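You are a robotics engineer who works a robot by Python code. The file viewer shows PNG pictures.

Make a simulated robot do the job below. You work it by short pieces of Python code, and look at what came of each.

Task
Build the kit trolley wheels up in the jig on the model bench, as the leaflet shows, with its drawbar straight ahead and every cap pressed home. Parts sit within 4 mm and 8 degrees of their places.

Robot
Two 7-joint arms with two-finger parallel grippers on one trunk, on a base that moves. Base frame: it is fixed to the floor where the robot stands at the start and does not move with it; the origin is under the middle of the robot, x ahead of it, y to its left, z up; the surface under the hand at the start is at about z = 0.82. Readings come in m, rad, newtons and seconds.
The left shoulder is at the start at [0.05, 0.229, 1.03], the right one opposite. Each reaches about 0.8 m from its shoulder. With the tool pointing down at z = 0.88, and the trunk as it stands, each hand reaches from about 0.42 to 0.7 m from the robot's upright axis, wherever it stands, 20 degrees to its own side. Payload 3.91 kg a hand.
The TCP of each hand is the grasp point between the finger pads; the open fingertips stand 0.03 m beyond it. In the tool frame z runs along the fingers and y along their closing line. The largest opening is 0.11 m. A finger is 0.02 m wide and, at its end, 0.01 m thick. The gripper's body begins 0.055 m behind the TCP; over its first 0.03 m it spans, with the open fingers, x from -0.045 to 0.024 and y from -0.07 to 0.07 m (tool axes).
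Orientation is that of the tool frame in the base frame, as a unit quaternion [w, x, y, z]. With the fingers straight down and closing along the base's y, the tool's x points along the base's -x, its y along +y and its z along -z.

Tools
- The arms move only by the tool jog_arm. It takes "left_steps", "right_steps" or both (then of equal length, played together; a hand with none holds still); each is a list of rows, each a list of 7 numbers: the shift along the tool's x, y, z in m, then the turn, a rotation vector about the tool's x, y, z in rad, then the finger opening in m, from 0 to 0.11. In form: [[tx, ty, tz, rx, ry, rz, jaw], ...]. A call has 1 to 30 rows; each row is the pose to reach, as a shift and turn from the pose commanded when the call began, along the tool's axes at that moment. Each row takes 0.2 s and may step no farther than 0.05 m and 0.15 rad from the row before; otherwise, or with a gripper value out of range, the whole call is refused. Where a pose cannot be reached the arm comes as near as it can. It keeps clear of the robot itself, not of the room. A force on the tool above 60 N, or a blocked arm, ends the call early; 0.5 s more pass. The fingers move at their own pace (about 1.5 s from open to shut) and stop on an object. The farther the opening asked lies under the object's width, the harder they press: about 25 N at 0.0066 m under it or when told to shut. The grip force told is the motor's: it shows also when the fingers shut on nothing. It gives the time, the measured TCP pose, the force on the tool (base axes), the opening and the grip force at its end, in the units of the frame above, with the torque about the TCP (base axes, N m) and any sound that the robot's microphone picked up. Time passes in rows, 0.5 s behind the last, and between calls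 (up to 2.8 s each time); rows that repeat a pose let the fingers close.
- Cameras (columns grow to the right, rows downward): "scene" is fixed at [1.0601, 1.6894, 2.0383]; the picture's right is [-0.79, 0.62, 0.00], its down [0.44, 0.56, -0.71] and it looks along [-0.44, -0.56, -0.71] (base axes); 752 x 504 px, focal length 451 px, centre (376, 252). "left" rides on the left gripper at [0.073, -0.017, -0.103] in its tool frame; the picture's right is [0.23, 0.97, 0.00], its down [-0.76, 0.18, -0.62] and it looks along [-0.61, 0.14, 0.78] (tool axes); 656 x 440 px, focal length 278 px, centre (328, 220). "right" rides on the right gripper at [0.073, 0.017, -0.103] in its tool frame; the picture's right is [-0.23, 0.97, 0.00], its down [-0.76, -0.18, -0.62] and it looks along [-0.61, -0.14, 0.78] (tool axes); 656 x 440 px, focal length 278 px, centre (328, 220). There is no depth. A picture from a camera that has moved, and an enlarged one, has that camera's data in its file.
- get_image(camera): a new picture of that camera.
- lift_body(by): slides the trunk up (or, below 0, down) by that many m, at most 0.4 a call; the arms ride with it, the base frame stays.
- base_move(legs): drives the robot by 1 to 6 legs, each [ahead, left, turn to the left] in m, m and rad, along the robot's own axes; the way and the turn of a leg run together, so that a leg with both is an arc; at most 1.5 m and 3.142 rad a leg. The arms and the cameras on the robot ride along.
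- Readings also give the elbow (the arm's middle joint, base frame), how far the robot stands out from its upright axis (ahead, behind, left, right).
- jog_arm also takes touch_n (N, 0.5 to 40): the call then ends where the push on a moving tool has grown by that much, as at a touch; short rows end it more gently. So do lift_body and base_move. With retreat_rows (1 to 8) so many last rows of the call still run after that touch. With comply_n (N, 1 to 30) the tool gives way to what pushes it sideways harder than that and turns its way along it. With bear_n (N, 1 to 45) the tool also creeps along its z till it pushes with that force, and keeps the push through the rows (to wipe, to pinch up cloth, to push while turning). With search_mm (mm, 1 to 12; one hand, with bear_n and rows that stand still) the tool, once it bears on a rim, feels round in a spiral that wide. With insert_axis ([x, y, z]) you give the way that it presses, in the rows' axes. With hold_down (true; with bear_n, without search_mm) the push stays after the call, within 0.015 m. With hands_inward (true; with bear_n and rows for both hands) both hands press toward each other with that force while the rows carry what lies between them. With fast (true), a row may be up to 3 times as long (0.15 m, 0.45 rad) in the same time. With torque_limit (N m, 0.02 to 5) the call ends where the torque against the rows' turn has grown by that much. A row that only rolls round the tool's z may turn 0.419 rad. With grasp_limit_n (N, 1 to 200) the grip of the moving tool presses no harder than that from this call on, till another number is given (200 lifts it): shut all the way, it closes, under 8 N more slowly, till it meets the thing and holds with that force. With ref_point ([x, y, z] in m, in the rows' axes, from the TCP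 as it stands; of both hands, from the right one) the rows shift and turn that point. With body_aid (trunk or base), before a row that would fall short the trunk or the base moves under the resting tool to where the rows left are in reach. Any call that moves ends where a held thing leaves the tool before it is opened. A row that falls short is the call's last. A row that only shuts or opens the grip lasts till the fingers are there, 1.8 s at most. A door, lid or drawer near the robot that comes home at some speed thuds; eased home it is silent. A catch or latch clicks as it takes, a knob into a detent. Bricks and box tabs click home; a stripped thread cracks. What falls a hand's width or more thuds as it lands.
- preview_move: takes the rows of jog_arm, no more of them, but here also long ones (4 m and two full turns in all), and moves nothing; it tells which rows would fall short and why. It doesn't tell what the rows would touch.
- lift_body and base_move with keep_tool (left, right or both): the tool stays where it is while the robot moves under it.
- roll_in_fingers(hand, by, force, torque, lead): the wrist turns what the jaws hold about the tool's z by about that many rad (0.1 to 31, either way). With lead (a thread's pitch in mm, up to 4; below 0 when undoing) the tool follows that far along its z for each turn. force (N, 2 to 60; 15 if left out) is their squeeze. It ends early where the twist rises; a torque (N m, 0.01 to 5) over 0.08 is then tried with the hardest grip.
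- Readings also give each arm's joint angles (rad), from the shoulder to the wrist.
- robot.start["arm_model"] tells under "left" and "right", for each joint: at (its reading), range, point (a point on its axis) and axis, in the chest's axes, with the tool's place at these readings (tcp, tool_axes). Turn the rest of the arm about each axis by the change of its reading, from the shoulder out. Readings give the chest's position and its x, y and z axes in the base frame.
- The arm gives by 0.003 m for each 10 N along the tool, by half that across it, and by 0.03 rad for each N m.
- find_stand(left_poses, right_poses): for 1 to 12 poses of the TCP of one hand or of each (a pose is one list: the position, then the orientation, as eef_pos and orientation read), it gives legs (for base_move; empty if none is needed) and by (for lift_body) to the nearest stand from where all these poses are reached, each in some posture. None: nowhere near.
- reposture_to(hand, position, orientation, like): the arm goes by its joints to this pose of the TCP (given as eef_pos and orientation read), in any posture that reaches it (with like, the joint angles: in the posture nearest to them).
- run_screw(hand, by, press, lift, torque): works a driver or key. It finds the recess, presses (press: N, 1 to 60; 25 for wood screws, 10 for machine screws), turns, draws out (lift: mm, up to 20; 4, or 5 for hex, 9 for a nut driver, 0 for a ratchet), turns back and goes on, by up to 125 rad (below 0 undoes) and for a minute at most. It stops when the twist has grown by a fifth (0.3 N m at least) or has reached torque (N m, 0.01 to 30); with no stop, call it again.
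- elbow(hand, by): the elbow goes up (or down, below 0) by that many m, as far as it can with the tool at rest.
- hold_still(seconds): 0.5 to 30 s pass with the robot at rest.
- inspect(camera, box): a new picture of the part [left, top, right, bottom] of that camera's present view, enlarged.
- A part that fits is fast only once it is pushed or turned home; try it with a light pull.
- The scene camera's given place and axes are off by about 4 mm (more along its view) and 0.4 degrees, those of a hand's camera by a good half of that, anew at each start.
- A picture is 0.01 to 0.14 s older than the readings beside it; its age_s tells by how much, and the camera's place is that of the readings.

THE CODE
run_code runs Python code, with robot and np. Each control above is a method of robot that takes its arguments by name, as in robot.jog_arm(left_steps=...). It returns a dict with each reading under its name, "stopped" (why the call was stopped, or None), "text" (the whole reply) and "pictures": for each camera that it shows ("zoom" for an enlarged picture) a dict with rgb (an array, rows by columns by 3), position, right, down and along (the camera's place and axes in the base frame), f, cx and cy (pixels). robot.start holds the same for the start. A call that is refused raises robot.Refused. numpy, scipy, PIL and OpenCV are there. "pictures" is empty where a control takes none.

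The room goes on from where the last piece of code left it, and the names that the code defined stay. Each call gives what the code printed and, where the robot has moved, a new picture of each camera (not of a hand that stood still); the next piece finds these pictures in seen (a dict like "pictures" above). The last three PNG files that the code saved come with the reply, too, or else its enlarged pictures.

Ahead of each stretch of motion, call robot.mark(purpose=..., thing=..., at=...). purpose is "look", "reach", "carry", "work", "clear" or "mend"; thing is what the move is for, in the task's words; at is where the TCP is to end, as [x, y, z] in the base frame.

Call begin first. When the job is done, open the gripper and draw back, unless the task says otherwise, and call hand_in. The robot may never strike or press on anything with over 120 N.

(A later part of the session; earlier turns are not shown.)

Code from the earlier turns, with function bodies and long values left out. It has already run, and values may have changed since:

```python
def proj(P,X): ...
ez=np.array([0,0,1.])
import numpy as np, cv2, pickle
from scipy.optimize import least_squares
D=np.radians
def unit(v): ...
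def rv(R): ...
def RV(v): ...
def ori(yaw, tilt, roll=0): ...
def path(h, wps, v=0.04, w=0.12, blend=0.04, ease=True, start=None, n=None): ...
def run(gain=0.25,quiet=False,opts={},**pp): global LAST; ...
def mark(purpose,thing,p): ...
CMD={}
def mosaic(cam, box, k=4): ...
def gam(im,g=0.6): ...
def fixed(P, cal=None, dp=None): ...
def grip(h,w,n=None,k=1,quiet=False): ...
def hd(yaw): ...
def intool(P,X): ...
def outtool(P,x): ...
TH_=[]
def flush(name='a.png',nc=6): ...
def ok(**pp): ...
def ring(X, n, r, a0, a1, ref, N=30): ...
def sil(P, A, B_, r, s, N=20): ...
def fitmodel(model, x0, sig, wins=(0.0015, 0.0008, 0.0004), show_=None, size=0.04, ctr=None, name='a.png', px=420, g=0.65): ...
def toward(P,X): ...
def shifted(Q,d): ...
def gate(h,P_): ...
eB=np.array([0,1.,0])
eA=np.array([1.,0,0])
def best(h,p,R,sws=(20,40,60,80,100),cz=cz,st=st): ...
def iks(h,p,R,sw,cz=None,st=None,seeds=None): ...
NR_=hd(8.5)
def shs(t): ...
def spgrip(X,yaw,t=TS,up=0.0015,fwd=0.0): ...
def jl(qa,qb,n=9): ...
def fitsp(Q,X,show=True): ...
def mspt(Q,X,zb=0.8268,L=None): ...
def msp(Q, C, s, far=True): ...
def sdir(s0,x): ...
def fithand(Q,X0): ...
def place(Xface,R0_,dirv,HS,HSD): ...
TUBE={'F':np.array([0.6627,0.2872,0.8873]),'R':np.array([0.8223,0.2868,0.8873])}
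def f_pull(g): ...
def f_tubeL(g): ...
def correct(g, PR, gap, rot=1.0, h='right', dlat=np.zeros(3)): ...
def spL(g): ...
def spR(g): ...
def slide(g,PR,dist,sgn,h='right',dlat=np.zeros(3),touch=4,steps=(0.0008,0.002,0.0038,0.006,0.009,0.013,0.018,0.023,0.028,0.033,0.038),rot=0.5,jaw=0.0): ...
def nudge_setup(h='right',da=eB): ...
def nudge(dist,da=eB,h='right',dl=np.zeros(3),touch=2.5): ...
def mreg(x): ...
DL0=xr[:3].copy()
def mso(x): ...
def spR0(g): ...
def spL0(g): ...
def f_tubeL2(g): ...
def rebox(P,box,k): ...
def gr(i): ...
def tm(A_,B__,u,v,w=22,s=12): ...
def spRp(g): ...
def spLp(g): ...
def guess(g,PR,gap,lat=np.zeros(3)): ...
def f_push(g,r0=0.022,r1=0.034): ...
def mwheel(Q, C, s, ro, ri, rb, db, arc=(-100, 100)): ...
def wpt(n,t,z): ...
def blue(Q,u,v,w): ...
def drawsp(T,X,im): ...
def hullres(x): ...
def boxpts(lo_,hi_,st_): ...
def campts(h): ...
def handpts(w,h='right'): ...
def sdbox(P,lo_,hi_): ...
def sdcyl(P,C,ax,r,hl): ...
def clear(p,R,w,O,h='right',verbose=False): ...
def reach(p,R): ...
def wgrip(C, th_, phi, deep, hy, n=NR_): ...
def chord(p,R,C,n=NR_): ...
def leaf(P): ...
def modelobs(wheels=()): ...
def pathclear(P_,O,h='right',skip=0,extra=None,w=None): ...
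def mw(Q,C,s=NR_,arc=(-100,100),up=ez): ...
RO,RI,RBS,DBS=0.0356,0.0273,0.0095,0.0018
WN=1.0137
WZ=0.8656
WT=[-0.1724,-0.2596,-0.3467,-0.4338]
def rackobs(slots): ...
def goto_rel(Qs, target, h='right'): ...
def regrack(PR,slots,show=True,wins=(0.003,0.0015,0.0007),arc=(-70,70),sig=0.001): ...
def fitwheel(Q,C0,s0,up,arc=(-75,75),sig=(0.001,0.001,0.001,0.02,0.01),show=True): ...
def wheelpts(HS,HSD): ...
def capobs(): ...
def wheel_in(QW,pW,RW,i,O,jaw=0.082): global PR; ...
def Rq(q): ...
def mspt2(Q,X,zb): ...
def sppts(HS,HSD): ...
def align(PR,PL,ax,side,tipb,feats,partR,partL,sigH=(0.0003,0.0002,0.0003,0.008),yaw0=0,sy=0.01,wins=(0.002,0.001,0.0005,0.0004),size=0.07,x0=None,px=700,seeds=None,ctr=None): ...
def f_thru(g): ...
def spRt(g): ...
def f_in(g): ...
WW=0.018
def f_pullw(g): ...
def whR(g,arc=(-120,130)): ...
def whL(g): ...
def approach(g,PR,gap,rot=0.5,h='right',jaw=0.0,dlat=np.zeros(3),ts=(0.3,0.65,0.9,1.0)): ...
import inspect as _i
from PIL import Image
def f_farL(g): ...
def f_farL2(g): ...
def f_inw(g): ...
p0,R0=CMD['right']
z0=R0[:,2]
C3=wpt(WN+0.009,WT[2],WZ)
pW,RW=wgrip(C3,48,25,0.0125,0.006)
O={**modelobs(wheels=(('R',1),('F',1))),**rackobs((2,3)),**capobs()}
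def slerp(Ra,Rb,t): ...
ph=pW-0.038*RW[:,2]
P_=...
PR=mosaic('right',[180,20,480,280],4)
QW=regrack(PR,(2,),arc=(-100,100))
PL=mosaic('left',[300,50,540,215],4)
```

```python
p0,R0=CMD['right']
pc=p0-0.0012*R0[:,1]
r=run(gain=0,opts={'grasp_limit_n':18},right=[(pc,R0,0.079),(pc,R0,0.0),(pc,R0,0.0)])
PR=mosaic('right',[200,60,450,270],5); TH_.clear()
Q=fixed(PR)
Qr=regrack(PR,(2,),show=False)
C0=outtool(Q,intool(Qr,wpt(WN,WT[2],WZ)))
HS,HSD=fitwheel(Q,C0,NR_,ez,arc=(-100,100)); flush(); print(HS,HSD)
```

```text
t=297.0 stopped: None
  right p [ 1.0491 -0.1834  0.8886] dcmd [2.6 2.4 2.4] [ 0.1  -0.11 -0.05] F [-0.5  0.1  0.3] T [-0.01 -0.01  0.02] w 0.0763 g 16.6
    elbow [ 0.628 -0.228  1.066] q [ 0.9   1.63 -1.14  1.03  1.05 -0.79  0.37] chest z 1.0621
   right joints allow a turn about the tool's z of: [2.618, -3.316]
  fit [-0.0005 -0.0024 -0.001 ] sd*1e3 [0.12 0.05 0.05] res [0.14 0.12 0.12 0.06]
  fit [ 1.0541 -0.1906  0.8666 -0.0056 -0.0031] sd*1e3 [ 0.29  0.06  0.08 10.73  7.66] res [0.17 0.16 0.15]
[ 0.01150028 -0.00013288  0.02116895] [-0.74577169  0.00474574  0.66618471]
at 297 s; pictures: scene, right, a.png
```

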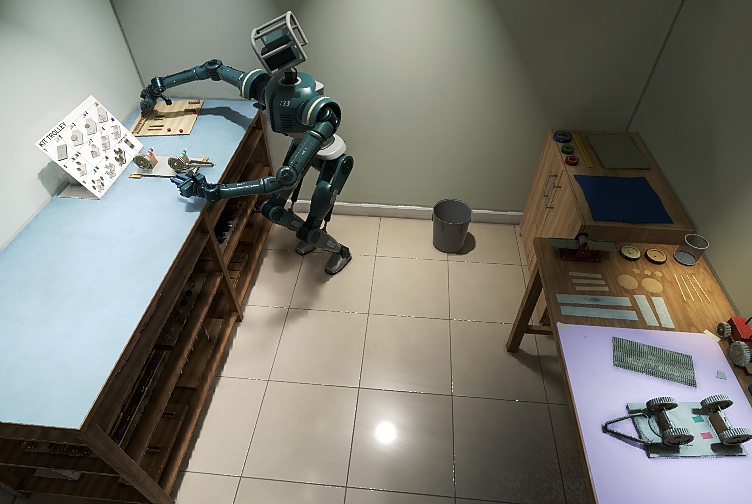

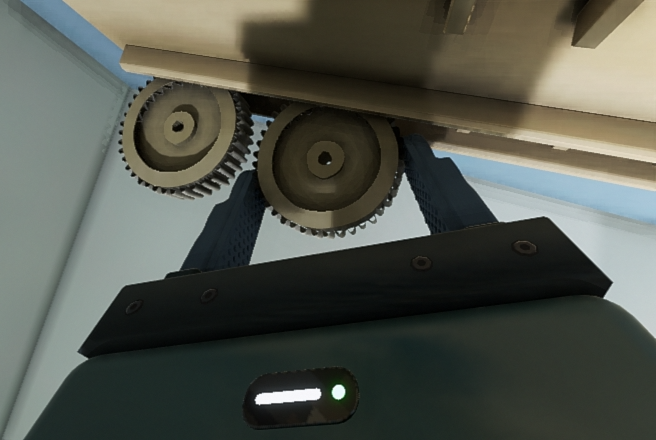

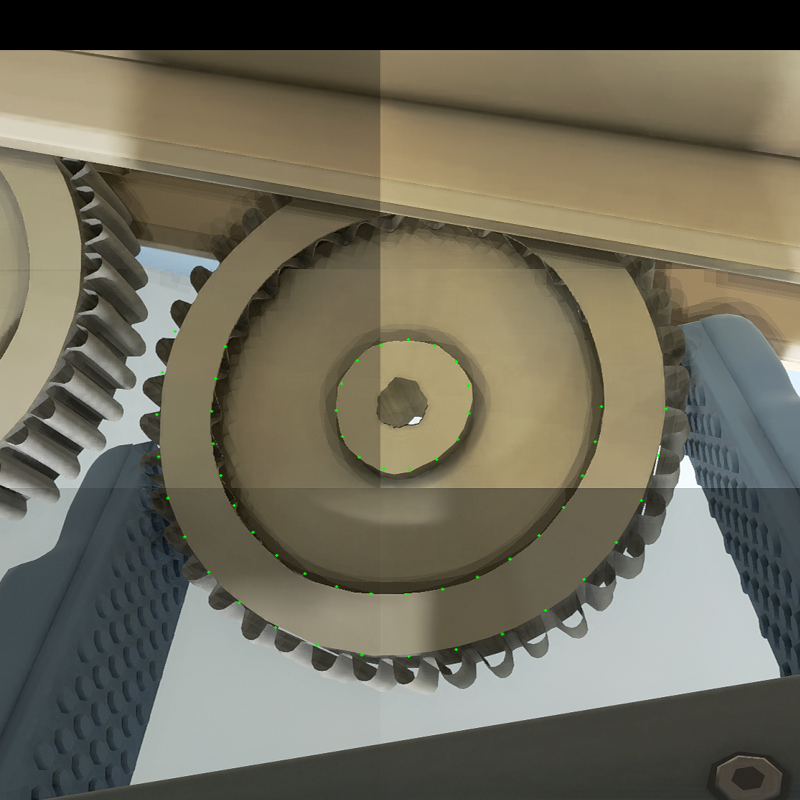

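```python
p0,R0=CMD['right']
dF=hd(90-1.2); tipF=TUBE['F']-0.0694*dF+[0,0,-0.0003]
pf,Rf=place(tipF-(0.012+WW)*dF,ori(-90,-42),dF,HS,HSD)
WP=wheelpts(HS,HSD)
O={**modelobs(wheels=(('R',1),('F',1))),**rackobs((3,)),**capobs()}
P_=[(p0+[0,0,s],R0,0.0) for s in (0.003,0.010,0.021)]
P_+=path('right',[(p0+[0,0,0.045],R0,0.0),(p0+[-0.05,0.04,0.07],slerp(R0,Rf,0.12),0.0),(np.array([0.73,0.10,0.945]),slerp(R0,Rf,0.9),0.0),(pf-0.03*dF+[0,0,0.004],Rf,0.0),(pf,Rf,0.0)],start=(p0+[0,0,0.021],R0,0.0))
gate('right',P_); pathclear(P_,O,extra=WP,w=0.0763,skip=3); print(ok(right=P_))
print([np.round(p,3) for p,_,_ in P_])
Image.fromarray(PL['rgb'][:10,:10]).save('pl.png')
```

```text
model right rows 20 elbow min b -0.303 min z 1.07 margin 0.26 err 0.0000 [ 1.13  1.69 -1.2   2.24  1.6  -0.76 -0.04]
  clear [(14.2, 3, 'part', 'w4'), (14.2, 19, 'part', 'plate'), (19.0, 3, 'part', 'front rail'), (19.0, 3, 'part', 'rear rail'), (21.4, 19, 'part', 'tray'), (23.6, 3, 'f-', 'w4')]
True
[array([ 1.047, -0.186,  0.889]), array([ 1.047, -0.186,  0.896]), array([ 1.047, -0.186,  0.907]), array([ 1.046, -0.186,  0.92 ]), array([ 1.031, -0.173,  0.935]), array([ 1.006, -0.153,  0.949]), array([ 0.978, -0.128,  0.955]), array([ 0.95 , -0.103,  0.954]), array([ 0.922, -0.077,  0.953]), array([ 0.894, -0.052,  0.952]), array([ 0.867, -0.026,  0.951]), array([ 0.839, -0.   ,  0.95 ]), array([0.811, 0.025, 0.948]), array([0.784, 0.051, 0.947]), array([0.756, 0.076, 0.946]), array([0.727, 0.101, 0.941]), array([0.698, 0.123, 0.931]), array([0.673, 0.148, 0.919]), array([0.66 , 0.168, 0.912]), array([0.66 , 0.181, 0.91 ])]
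at 297 s; pictures: scene, pl.png
```

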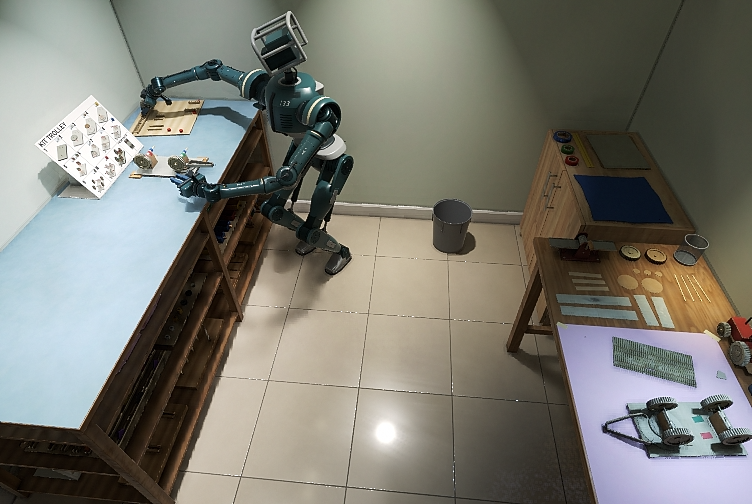

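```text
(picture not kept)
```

```python
def resync(h,pc,Rc,Q):
    # undo the vision shift of CMD: (pc,Rc) was commanded when Q was measured
    pq,Rq=Q['tcp']; p,R=CMD[h]; CMD[h]=[pc+Rc@Rq.T@(p-pq),Rc@Rq.T@R]
resync('right',ph,RW,QW)
p0,R0=CMD['right']
P_=[(p0+[0,0,s],R0,0.0) for s in (0.003,0.010,0.021)]
P_+=path('right',[(p0+[0,0,0.045],R0,0.0),(p0+[-0.05,0.04,0.07],slerp(R0,Rf,0.12),0.0),(np.array([0.73,0.10,0.945]),slerp(R0,Rf,0.9),0.0),(pf-0.03*dF+[0,0,0.004],Rf,0.0),(pf,Rf,0.0)],start=(p0+[0,0,0.021],R0,0.0))
assert ok(right=P_)
mark('carry','wheel',pf+0.04*eB)
r=run(gain=0,right=P_)
PR=mosaic('right',[230,70,430,250],5); PL=mosaic('left',[440,105,600,215],6)
Image.fromarray(PR['rgb']).save('pr.png'); Image.fromarray(PL['rgb']).save('pl.png')
```

```text
t=301.7 stopped: None
  right p [0.6576 0.1832 0.9113] dcmd [-2.7  2.1  0.9] [ 0.22 -0.05 -0.31] F [ 0.   0.  -0.4] T [ 0.    0.01 -0.01] w 0.0763 g 16.2
    elbow [ 0.618 -0.242  1.076] q [ 1.12  1.69 -1.17  2.24  1.6  -0.77 -0.03] chest z 1.0601
   right joints allow a turn about the tool's z of: [2.967, -2.967]
at 302 s; pictures: scene, right, pr.png, pl.png
```

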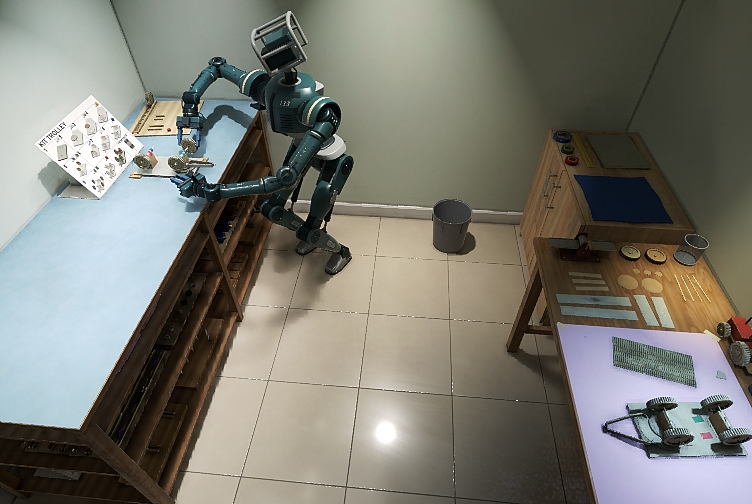

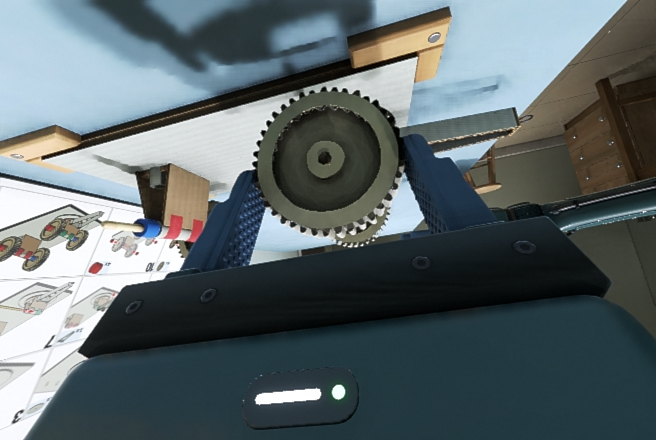

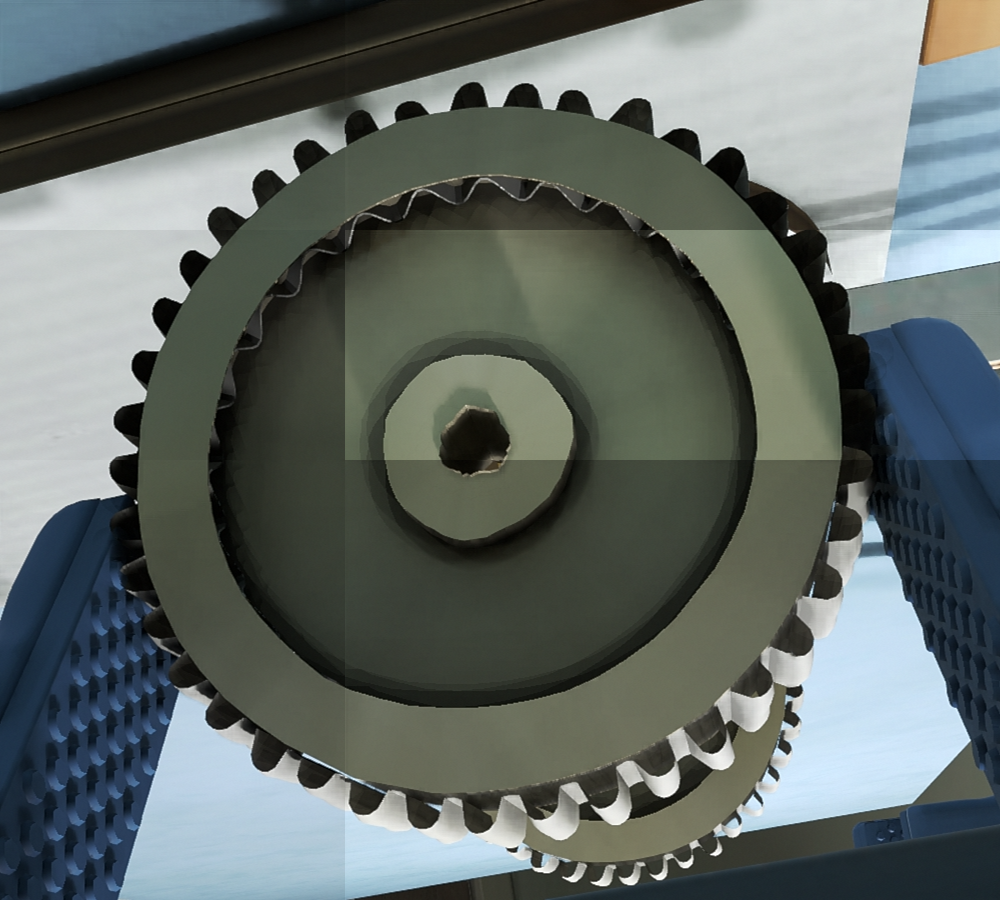

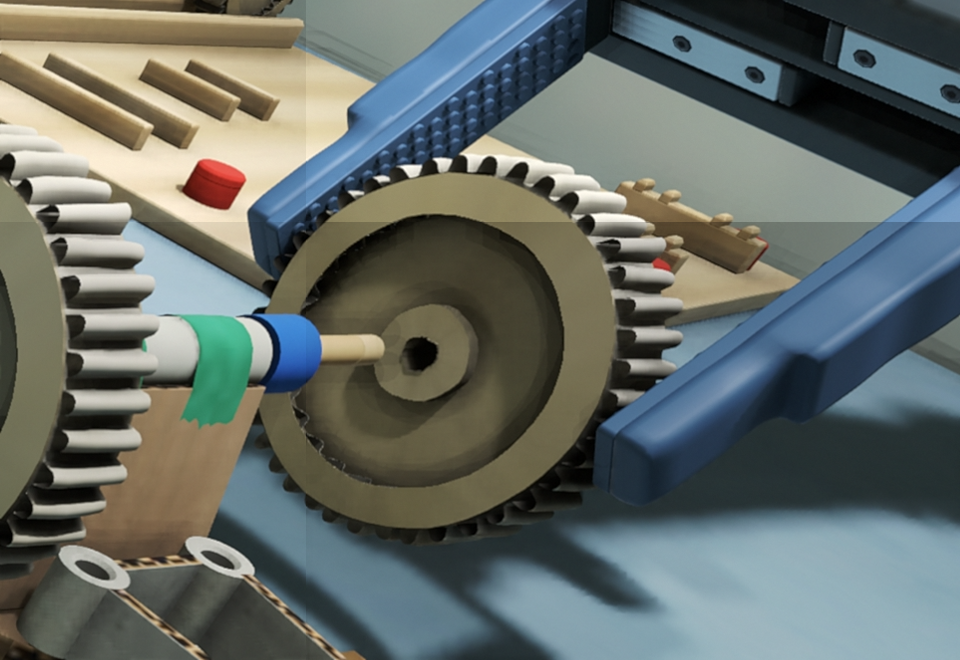

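```python
PR=mosaic('right',[80,70,430,260],5)
CWL={'F':0.0422,'R':0.0408}
def f_pushw(g,r1=0.020):
    QL,tip,da,T,d=g['QL'],g['tip'],g['da'],g['T'],g['d']
    M=[(QL,sil(QL,tip+0.004*da,tip+r1*da,0.003,s,16),{}) for s in (1,-1)]+[(QL,ring(tip+0.0025*da,da,0.003,-60,60,toward(QL,tip),10),{})]
    return M+f_tubeL(g)
def f_leftwheel(g,ax='F',arc=(-60,15)):
    Q,da=g['QR'],g['da']; C=g['T']+CWL[ax]*da-[0,0,0.0006]
    return [(Q,ring(C,da,RO,*arc,ez,24),{})]
def f_otheraxle(g,ax='R'):
    Q=g['QR']; T=TUBE[ax]; w=toward(Q,T)
    return [(Q,sil(Q,T-0.027*eB,T+0.02*eB,0.0072,s,16),{}) for s in (1,-1)]+[(Q,ring(T-0.028*eB,eB,0.007,-60,60,w,12),{})]
def whRf(g): return whR(g,(0,355))
Q=fixed(PR); TH_.clear()
g_=dict(QR=Q,T=TUBE['F'],da=dF)
im=gam(PR['rgb'],0.65)
for M in (f_leftwheel(g_,arc=(-60,15)),f_otheraxle(g_)):
    for _,c,_ in M:
        for k,(u,v) in enumerate(proj(Q,c[0])): cv2.circle(im,(int(u),int(v)),2,(0,255,0) if k else (255,0,0),-1)
Image.fromarray(im).save('a.png')
```

```text
at 302 s; pictures: a.png
```

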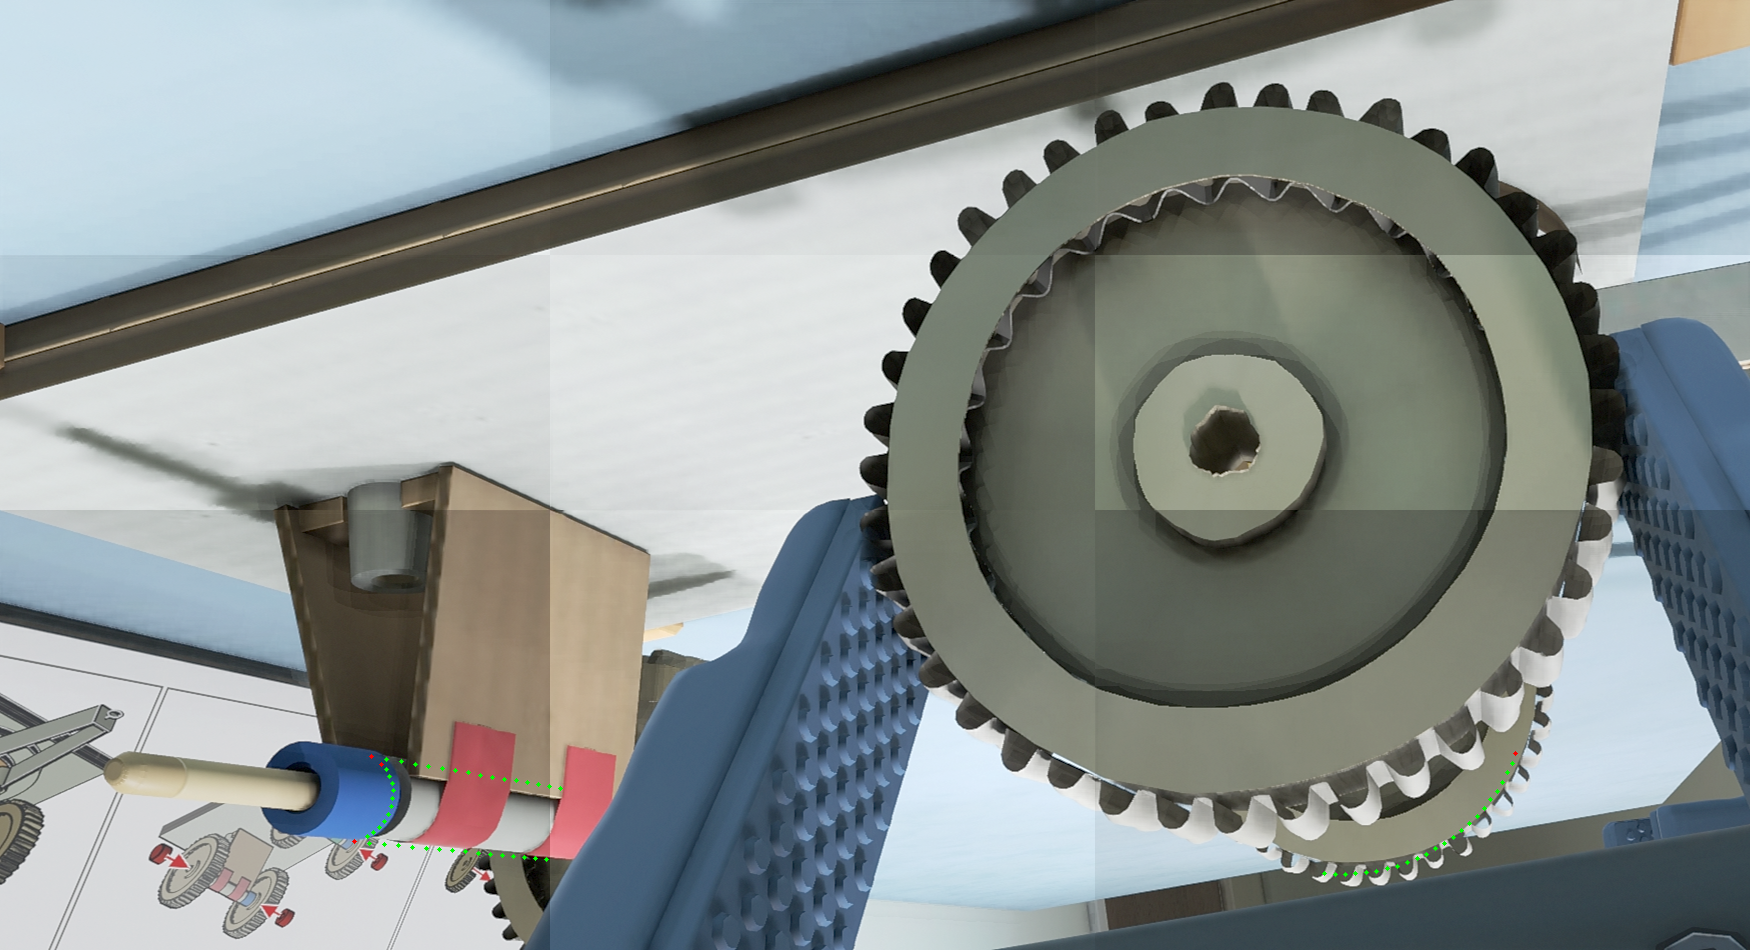

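```python
def f_otheraxle(g,ax='R',tipb=0.212):
    Q=g['QR']; T=TUBE[ax]; w=toward(Q,T); A=T-[0,0,0.0003]
    return [(Q,sil(Q,A-0.066*eB,A-0.046*eB,0.003,s,16),{}) for s in (1,-1)]+[(Q,ring(T-0.028*eB,eB,0.007,-60,50,w,16),{})]
TH_.clear()
fe=lambda g:f_pushw(g)+f_leftwheel(g,arc=(-65,20))+f_otheraxle(g)
g=align(PR,PL,'F',-1,0.2166,fe,whRf,whL,sigH=(0.0004,0.0002,0.0004,0.008),yaw0=D(-1.2),sy=0.005,wins=(0.001,0.0007,0.0005),
  seeds=[('QR',lambda g:TUBE['R']-0.028*eB+0.007*unit(toward(g['QR'],TUBE['R'])*[1,0,1]),np.array([411,790])),('QR',lambda g:g['C']+DBS*g['s'],np.array([1226,445])),('QL',lambda g:g['C']+(WW-DBS)*g['s'],np.array([420,353])),('QL',lambda g:g['tip']+0.0025*g['da'],np.array([373,348]))],ctr=lambda g:g['tip'],size=0.1,px=900)
print(np.round(g['x']*1000,2))
def ovl(P,M,name='b.png',g_=0.65):
    im=gam(P['rgb'],g_)
    for Q_,c,_ in M:
        if Q_['rgb'] is P['rgb']:
            for u,v in proj(Q_,c[0]): cv2.circle(im,(int((u-0.5)*16),int((v-0.5)*16)),18,(0,255,0),-1,cv2.LINE_AA,4)
    Image.fromarray(im).save(name)
M=fe(g)+whRf(g)+whL(g); ovl(g['QR'],M,'b.png'); ovl(g['QL'],M,'c.png')
```

```text
fit [ 0.0017 -0.0025  0.0012 -0.0003  0.0015  0.001  -0.0142  0.0128  0.0729  0.0003 -0.0003 -0.0001  0.0007  0.018   0.0005  0.0079] sd*1e3 [0.09 0.13 0.06 0.25 0.44 0.14 2.91 3.03 0.31 0.13 0.09 0.05 0.13 3.69 3.57 1.3 ] res [0.04 0.17 0.04 0.06 0.12 0.15 0.24 0.32 0.24 0.27 0.13 0.27 0.16 0.21 0.21 0.19]
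  gap -26.36 mm  lateral a -3.57 z 0.72  axis err deg [0.37 0.01 1.38] tip b 0.2131 tube yaw -0.81
[  1.65  -2.52   1.21  -0.28   1.5    0.99 -14.18  12.79  72.93   0.31  -0.34  -0.09   0.74  18.02   0.45   7.94]
at 302 s; pictures: b.png, c.png
```

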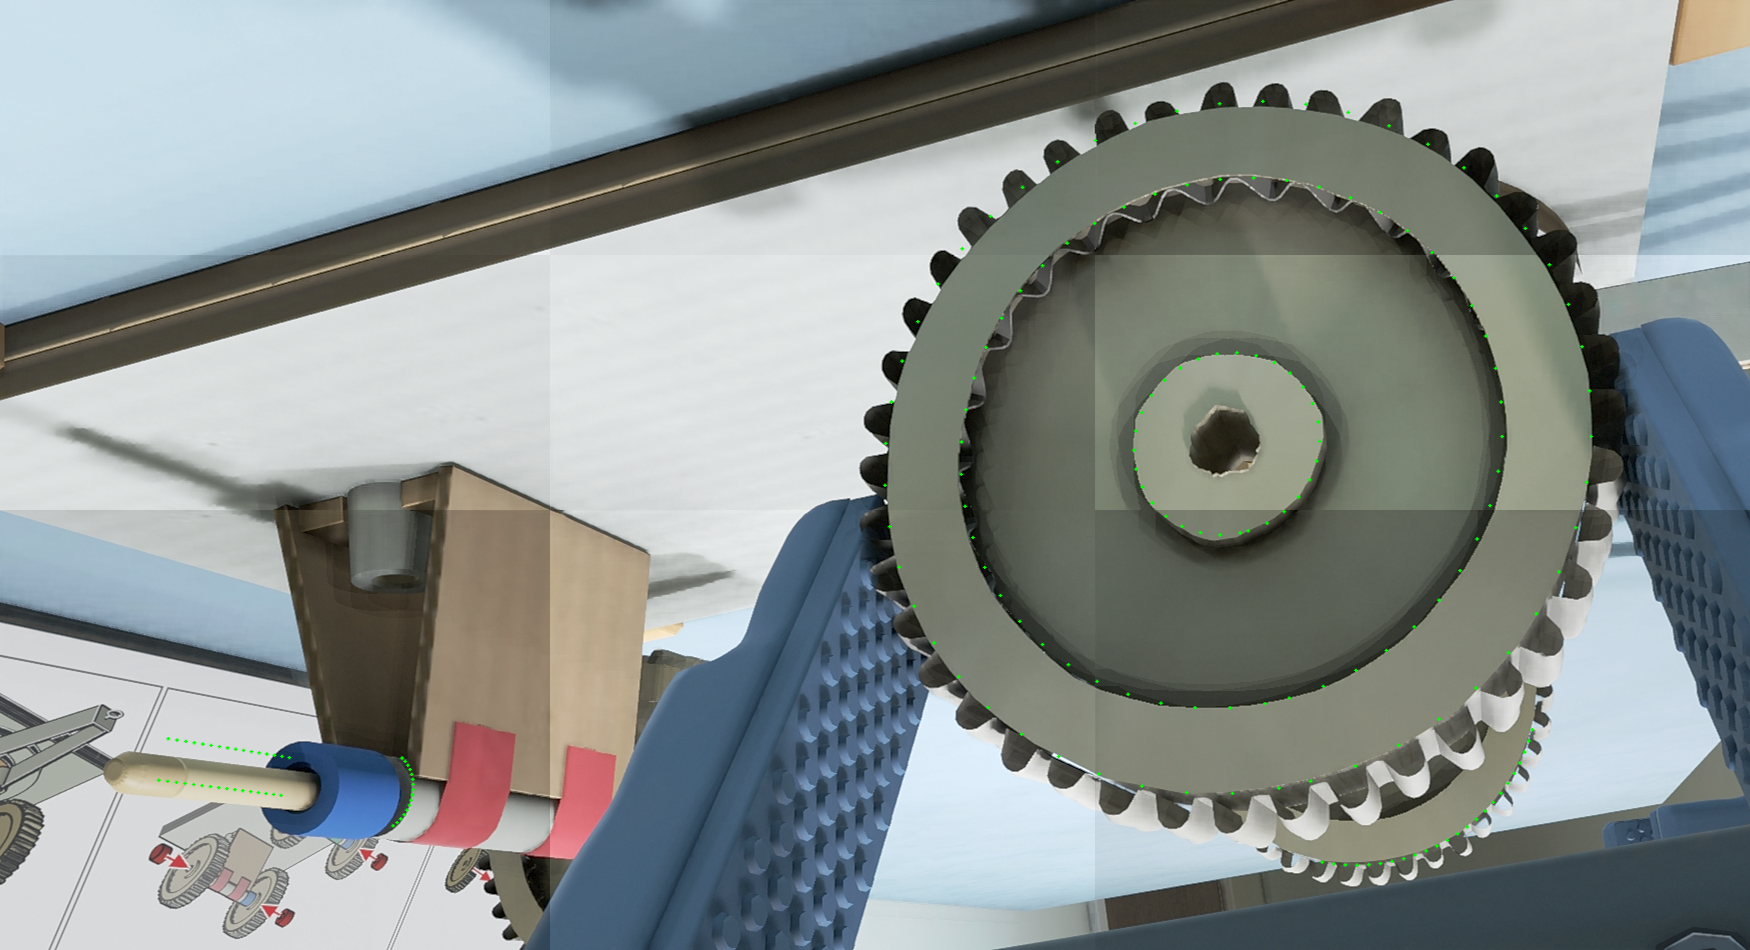

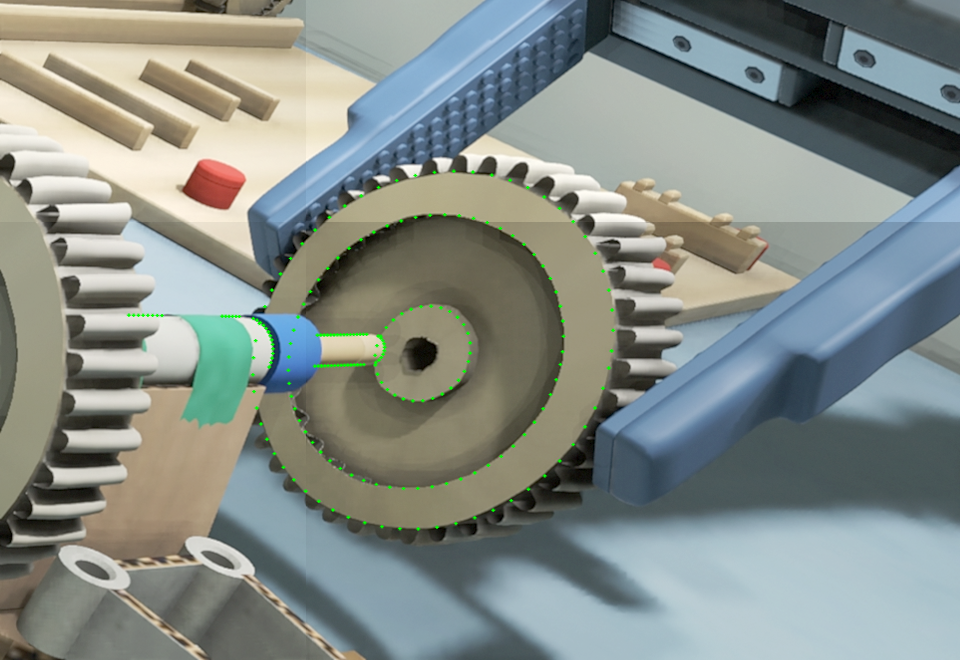

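```python
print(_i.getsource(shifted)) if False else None
def moved(Q,dp,dr):
    # shift and turn a camera (with its tool pose) about the TCP
    Rm=RV(np.array(dr)); p,R=Q['tcp']; N=dict(Q)
    N['position']=p+dp+Rm@(Q['position']-p)
    for k in ('right','down','along'): N[k]=Rm@Q[k]
    N['tcp']=(p+dp,Rm@R); return N
NAMES='ra rb rz rra rrb rrz la lb lz lra lrb lrz yaw dyaw pitch off wl wlt1 wlt2 hx hy hz ht1 ht2 oa oz'.split()
def alignW(PR,PL,ax,feats,x0=None,seeds=None,wins=(0.001,0.0007,0.0005),sy=0.008,off=-0.0015,yaw0=0):
    QR0,QL0=fixed(PR),fixed(PL); T=TUBE[ax]
    def geo(x):
        QR=moved(QR0,x[0:3],x[3:6]); QL=moved(QL0,x[6:9],x[9:12])
        d=hd(90+np.degrees(x[12])); da=unit(hd(90+np.degrees(x[12]+x[13]))+x[14]*ez); M=T+[x[24],0,x[25]-0.0003]
        tip=M+(x[15]-0.068)*da; tipL=M+(x[15]+0.068)*da
        WL=M+x[16]*da-[0,0,0.0003]; sL=unit(da+x[17]*eA+x[18]*ez)
        C=outtool(QR,HS+x[19:22]); s=QR['tcp'][1]@RV(np.array([x[23],x[22],0]))@HSD
        return dict(QR=QR,QL=QL,d=d,E=T-0.028*d,da=da,tip=tip,tipL=tipL,C=C,s=s,T=T,WL=WL,sL=sL,side=-1,M=M)
    model=lambda x:feats(geo(x))
    xi=np.r_[np.zeros(6),DL0,np.zeros(3),yaw0,0,0,off,CWL[ax],np.zeros(9)] if x0 is None else x0.copy()
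    sig=np.r_[[0.0012]*3,[0.003]*3,[0.001]*3,[0.002]*3,sy,0.004,0.002,0.002,0.001,0.015,0.015,0.0004,0.0002,0.0004,0.008,0.004,0.00015,0.00015]
    if seeds:
        def fs(y):
            g=geo(xi+y*sig); return np.r_[np.concatenate([(proj(g[c],fn(g))-uv)/1.5 for c,fn,uv in seeds]),y]
        xs=xi+least_squares(fs,np.zeros(len(xi))).x*sig
    else: xs=xi
    x=fitmodel(model,xs,sig,wins=wins); g=geo(x); g['x']=x; g['Mo']=model(x)
    v=g['C']-g['tip']; along=v@g['da']; Ci=g['C']+WW*g['s']-g['tip']; lat=Ci-(Ci@g['da'])*g['da']; g['lat']=lat; g['gap']=along
    print('  inner-face gap %.2f mm  lateral a %.2f z %.2f  axis err deg'%(-(along+WW)*1000,lat[0]*1000,lat[2]*1000),np.round(np.degrees(np.cross(g['s'],g['da'])),2),'tips b %.4f %.4f'%(g['tip'][1],g['tipL'][1]),'tube yaw %.2f'%np.degrees(x[12]))
    print('  ',' '.join('%s %.1f'%(n,v*1000) for n,v in zip(NAMES,x)))
    return g
def f_LWL(g):
    Q,s=g['QL'],g['sL']; C=g['WL']+WW*s; w=toward(Q,C); t=g['tipL']; da=g['da']
    return [(Q,ring(C,s,RI,0,355,w,50),{}),(Q,ring(C,s,RO,0,355,w,50),{}),(Q,ring(C-DBS*s,s,RBS,-120,120,w,24),{}),(Q,ring(t,da,0.0016,0,340,w,14),{})]
def f_LWR(g,arc=(-65,20)): return [(g['QR'],ring(g['WL'],g['sL'],RO,*arc,ez,24),{})]
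PL=mosaic('left',[400,105,600,215],6); Image.fromarray(gam(PL['rgb'],0.7)).save('c.png')
```

```text
at 302 s; pictures: c.png
```

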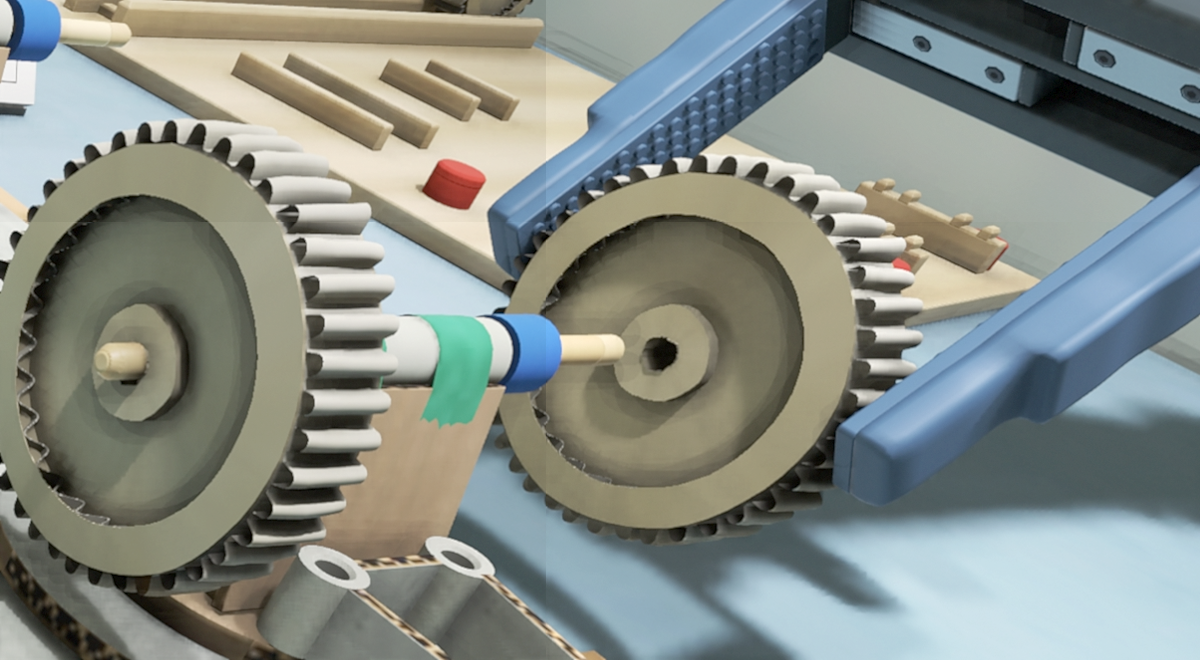

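```python
src=_i.getsource(alignW).replace("WL=M+x[16]*da-[0,0,0.0003]","WL=M+x[16]*da-[0,0,0.0005]+x[26]*ez").replace("np.zeros(9)] if","np.zeros(10)] if").replace("0.00015,0.00015]","0.00015,0.00015,0.0003]")
exec(src); SRC_alignW=src; NAMES.append('sag')
fe=lambda g:f_pushw(g,0.018)+f_LWR(g)+f_otheraxle(g)+whRf(g)+whL(g)+f_LWL(g)
seeds=[('QR',lambda g:TUBE['R']-0.028*eB+0.007*unit(toward(g['QR'],TUBE['R'])*[1,0,1]),np.array([411,797])),('QR',lambda g:TUBE['R']-0.0732*eB-[0,0,0.0003],np.array([115,770])),('QR',lambda g:g['C']+DBS*g['s'],np.array([1226,445])),
 ('QL',lambda g:g['C']+(WW-DBS)*g['s'],np.array([660,353])),('QL',lambda g:g['tip']+0.0025*g['da'],np.array([611,348])),('QL',lambda g:g['tipL'],np.array([101,361])),('QL',lambda g:g['WL']+(WW-DBS)*g['sL'],np.array([133,363])),
 ('QR',lambda g:g['WL']+RO*unit(np.cross(g['sL'],np.cross(ez,g['sL']))),np.array([1391,858]))]
g=alignW(PR,PL,'F',fe,seeds=seeds[:-1],yaw0=D(-1.2),wins=(0.0015,0.001,0.0007,0.0005))
ovl(g['QR'],g['Mo'],'b.png'); ovl(g['QL'],g['Mo'],'c.png')
```

```text
fit [ 0.0015 -0.0012 -0.0005  0.0082  0.006  -0.0036 -0.0003 -0.0003  0.0022  0.0075 -0.0006  0.002  -0.0274  0.0057 -0.0108 -0.0019  0.042   0.0071 -0.0132
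  0.0001 -0.     -0.0003 -0.0062  0.0006 -0.0001  0.0003 -0.0003] sd*1e3 [0.27 0.35 0.2  1.81 0.87 2.4  0.42 0.44 0.38 1.27 1.97 1.56 3.45 3.15 1.3  0.22 0.24 4.54 4.19 0.11 0.06 0.17 4.3  3.54 0.11 0.08 0.11] res [0.04 0.18 0.04 0.08 0.09 0.15 0.24 0.04 0.08 0.3  0.14 0.24 0.12 0.24 0.24 0.12 0.19 0.27 0.21 0.21]
  inner-face gap 10.90 mm  lateral a -1.36 z -0.54  axis err deg [-1.64  0.04  0.42] tips b 0.2161 0.3521 tube yaw -1.57
   ra 1.5 rb -1.2 rz -0.5 rra 8.2 rrb 6.0 rrz -3.6 la -0.3 lb -0.3 lz 2.2 lra 7.5 lrb -0.6 lrz 2.0 yaw -27.4 dyaw 5.7 pitch -10.8 off -1.9 wl 42.0 wlt1 7.1 wlt2 -13.2 hx 0.1 hy -0.0 hz -0.3 ht1 -6.2 ht2 0.6 oa -0.1 oz 0.3 sag -0.3
at 302 s; pictures: b.png, c.png
```

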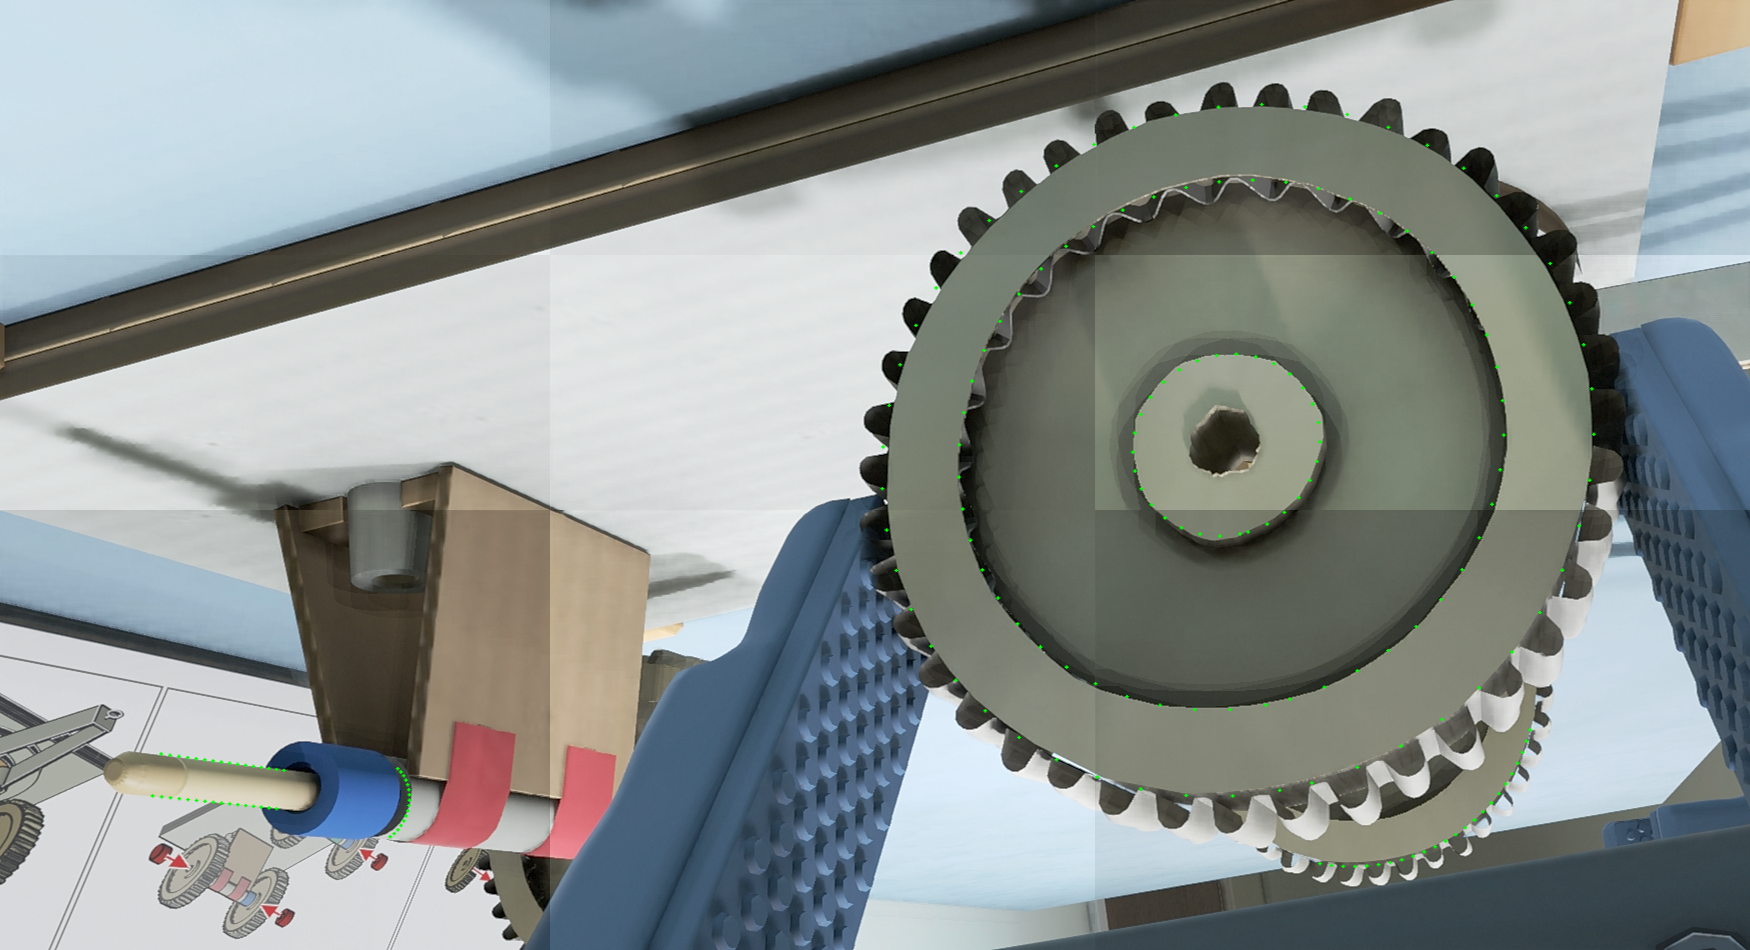

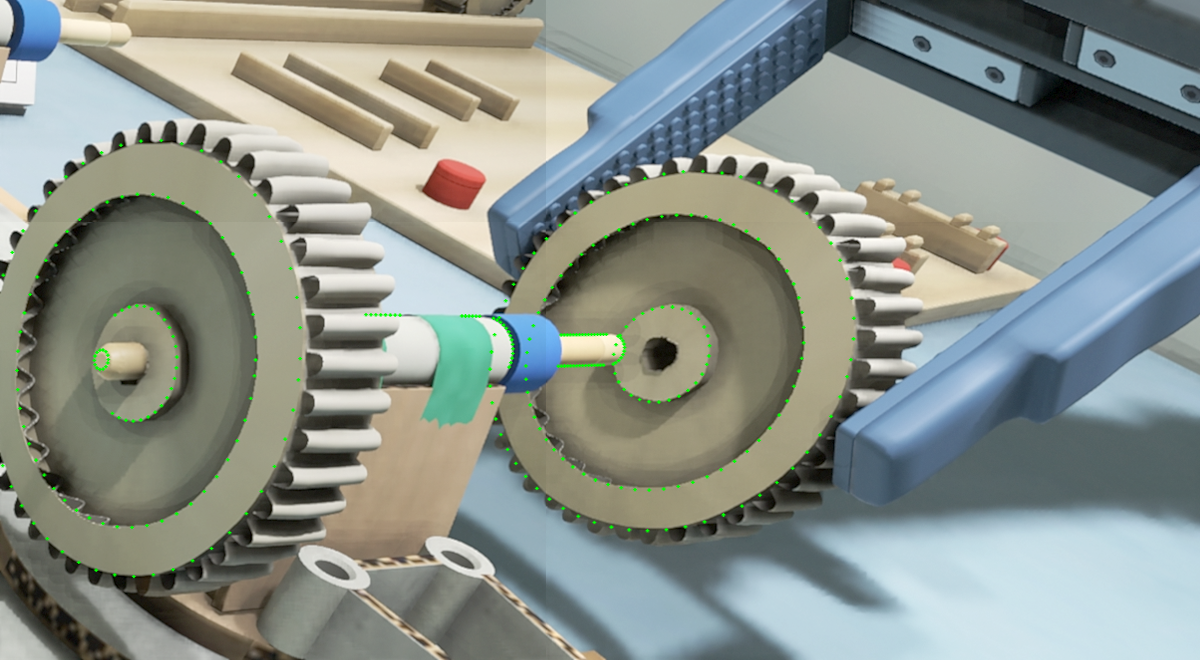

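```python
src=SRC_alignW.replace("yaw0,0,0,off","yaw0,0,-0.016,off").replace("sy,0.004,0.002,0.002","sy,0.004,0.007,0.002").replace("x[25]-0.0003]","x[25]]").replace("0.00015,0.00015,0.0003]","0.00015,0.00025,0.0003]").replace("side=-1,M=M","side=-1,M=M,pitch=x[14]")
exec(src); SRC_alignW=src
def f_otheraxle(g,ax='R'):
    Q=g['QR']; T=TUBE[ax]; w=toward(Q,T); dd=unit(eB+g['pitch']*ez)
    return [(Q,sil(Q,T-0.066*dd,T-0.046*dd,0.003,s,16),{}) for s in (1,-1)]+[(Q,ring(T-0.028*eB,eB,0.007,-60,50,w,16),{})]
seeds[1]=('QR',lambda g:TUBE['R']-0.0732*unit(eB+g['pitch']*ez),np.array([115,770]))
g=alignW(PR,PL,'F',fe,seeds=seeds[:-1],yaw0=D(-1.2),wins=(0.0015,0.001,0.0007,0.0005))
Image.fromarray(PL['rgb'][:10,:10]).save('pl.png')
```

```text
fit [ 0.0017 -0.0015  0.0004 -0.0002  0.     -0.0022 -0.0009  0.0011  0.0009 -0.0002  0.0002  0.0021 -0.0248  0.0009 -0.0233 -0.0013  0.0425  0.0023 -0.0037
  0.0001 -0.     -0.0002  0.0006 -0.0003 -0.0002 -0.0002 -0.    ] sd*1e3 [0.27 0.34 0.21 1.87 0.84 2.34 0.41 0.41 0.38 1.35 1.97 1.55 3.31 3.04 1.45 0.22 0.24 4.44 4.66 0.1  0.05 0.16 4.19 3.57 0.12 0.09 0.12] res [0.05 0.17 0.04 0.04 0.08 0.09 0.2  0.1  0.01 0.03 0.11 0.24 0.13 0.12 0.27 0.17 0.18 0.21 0.22 0.17]
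  inner-face gap 11.93 mm  lateral a -0.80 z -0.87  axis err deg [-1.49  0.04  0.19] tips b 0.2167 0.3527 tube yaw -1.42
   ra 1.7 rb -1.5 rz 0.4 rra -0.2 rrb 0.0 rrz -2.2 la -0.9 lb 1.1 lz 0.9 lra -0.2 lrb 0.2 lrz 2.1 yaw -24.8 dyaw 0.9 pitch -23.3 off -1.3 wl 42.5 wlt1 2.3 wlt2 -3.7 hx 0.1 hy -0.0 hz -0.2 ht1 0.6 ht2 -0.3 oa -0.2 oz -0.2 sag -0.0
at 302 s; pictures: pl.png
```

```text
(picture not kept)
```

```python
g0=g
r=approach(g,PR,-(WW+0.0015),rot=0)
def guessW(g0,PR,gap):
    x0=g0['x'].copy(); Q=moved(fixed(PR),np.zeros(3),x0[3:6]*0); x0[3:6]=0
    Ci=outtool(Q,HS+x0[19:22])+WW*Q['tcp'][1]@HSD; x0[0:3]=g0['tip']+(gap+WW)*g0['da']-Ci; return x0
PR=mosaic('right',[60,70,430,275],5); PL=mosaic('left',[400,105,600,215],6)
g=alignW(PR,PL,'F',fe,x0=guessW(g0,PR,-(WW+0.0015)),wins=(0.0015,0.001,0.0007,0.0005))
ovl(g['QR'],g['Mo'],'b.png'); ovl(g['QL'],g['Mo'],'c.png')
```

```text
t=302.8 stopped: None
  right p [0.6589 0.1936 0.912 ] dcmd [0.7 0.3 0.3] [-0.08  0.14 -0.06] F [-0.5 -0.5  0. ] T [ 0.01  0.04 -0.03] w 0.0763 g 16.7
    elbow [ 0.625 -0.233  1.072] q [ 1.12  1.65 -1.16  2.22  1.57 -0.79 -0.  ] chest z 1.0601
   right joints allow a turn about the tool's z of: [2.967, -2.967]
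  fit [ 0.0004 -0.0016  0.0006 -0.0006 -0.0016 -0.0005 -0.0013  0.001   0.0006 -0.0014  0.0004  0.0035 -0.0262  0.0022 -0.0226 -0.0014  0.0426 -0.0008 -0.0076
  0.0002 -0.     -0.0003  0.0019 -0.0012 -0.0003 -0.     -0.0003] sd*1e3 [0.26 0.32 0.2  1.94 0.84 2.37 0.41 0.42 0.39 1.38 1.97 1.53 3.4  3.15 1.47 0.22 0.23 4.5  4.19 0.1  0.05 0.16 4.19 3.59 0.11 0.09 0.11] res [0.05 0.2  0.04 0.06 0.16 0.09 0.14 0.07 0.04 0.04 0.11 0.24 0.11 0.14 0.26 0.18 0.16 0.22 0.12 0.19]
  inner-face gap 1.52 mm  lateral a -0.41 z -0.29  axis err deg [-1.31  0.03  0.08] tips b 0.2167 0.3526 tube yaw -1.50
   ra 0.4 rb -1.6 rz 0.6 rra -0.6 rrb -1.6 rrz -0.5 la -1.3 lb 1.0 lz 0.6 lra -1.4 lrb 0.4 lrz 3.5 yaw -26.2 dyaw 2.2 pitch -22.6 off -1.4 wl 42.6 wlt1 -0.8 wlt2 -7.6 hx 0.2 hy -0.0 hz -0.3 ht1 1.9 ht2 -1.2 oa -0.3 oz -0.0 sag -0.3
at 303 s; pictures: scene, right, b.png, c.png
```

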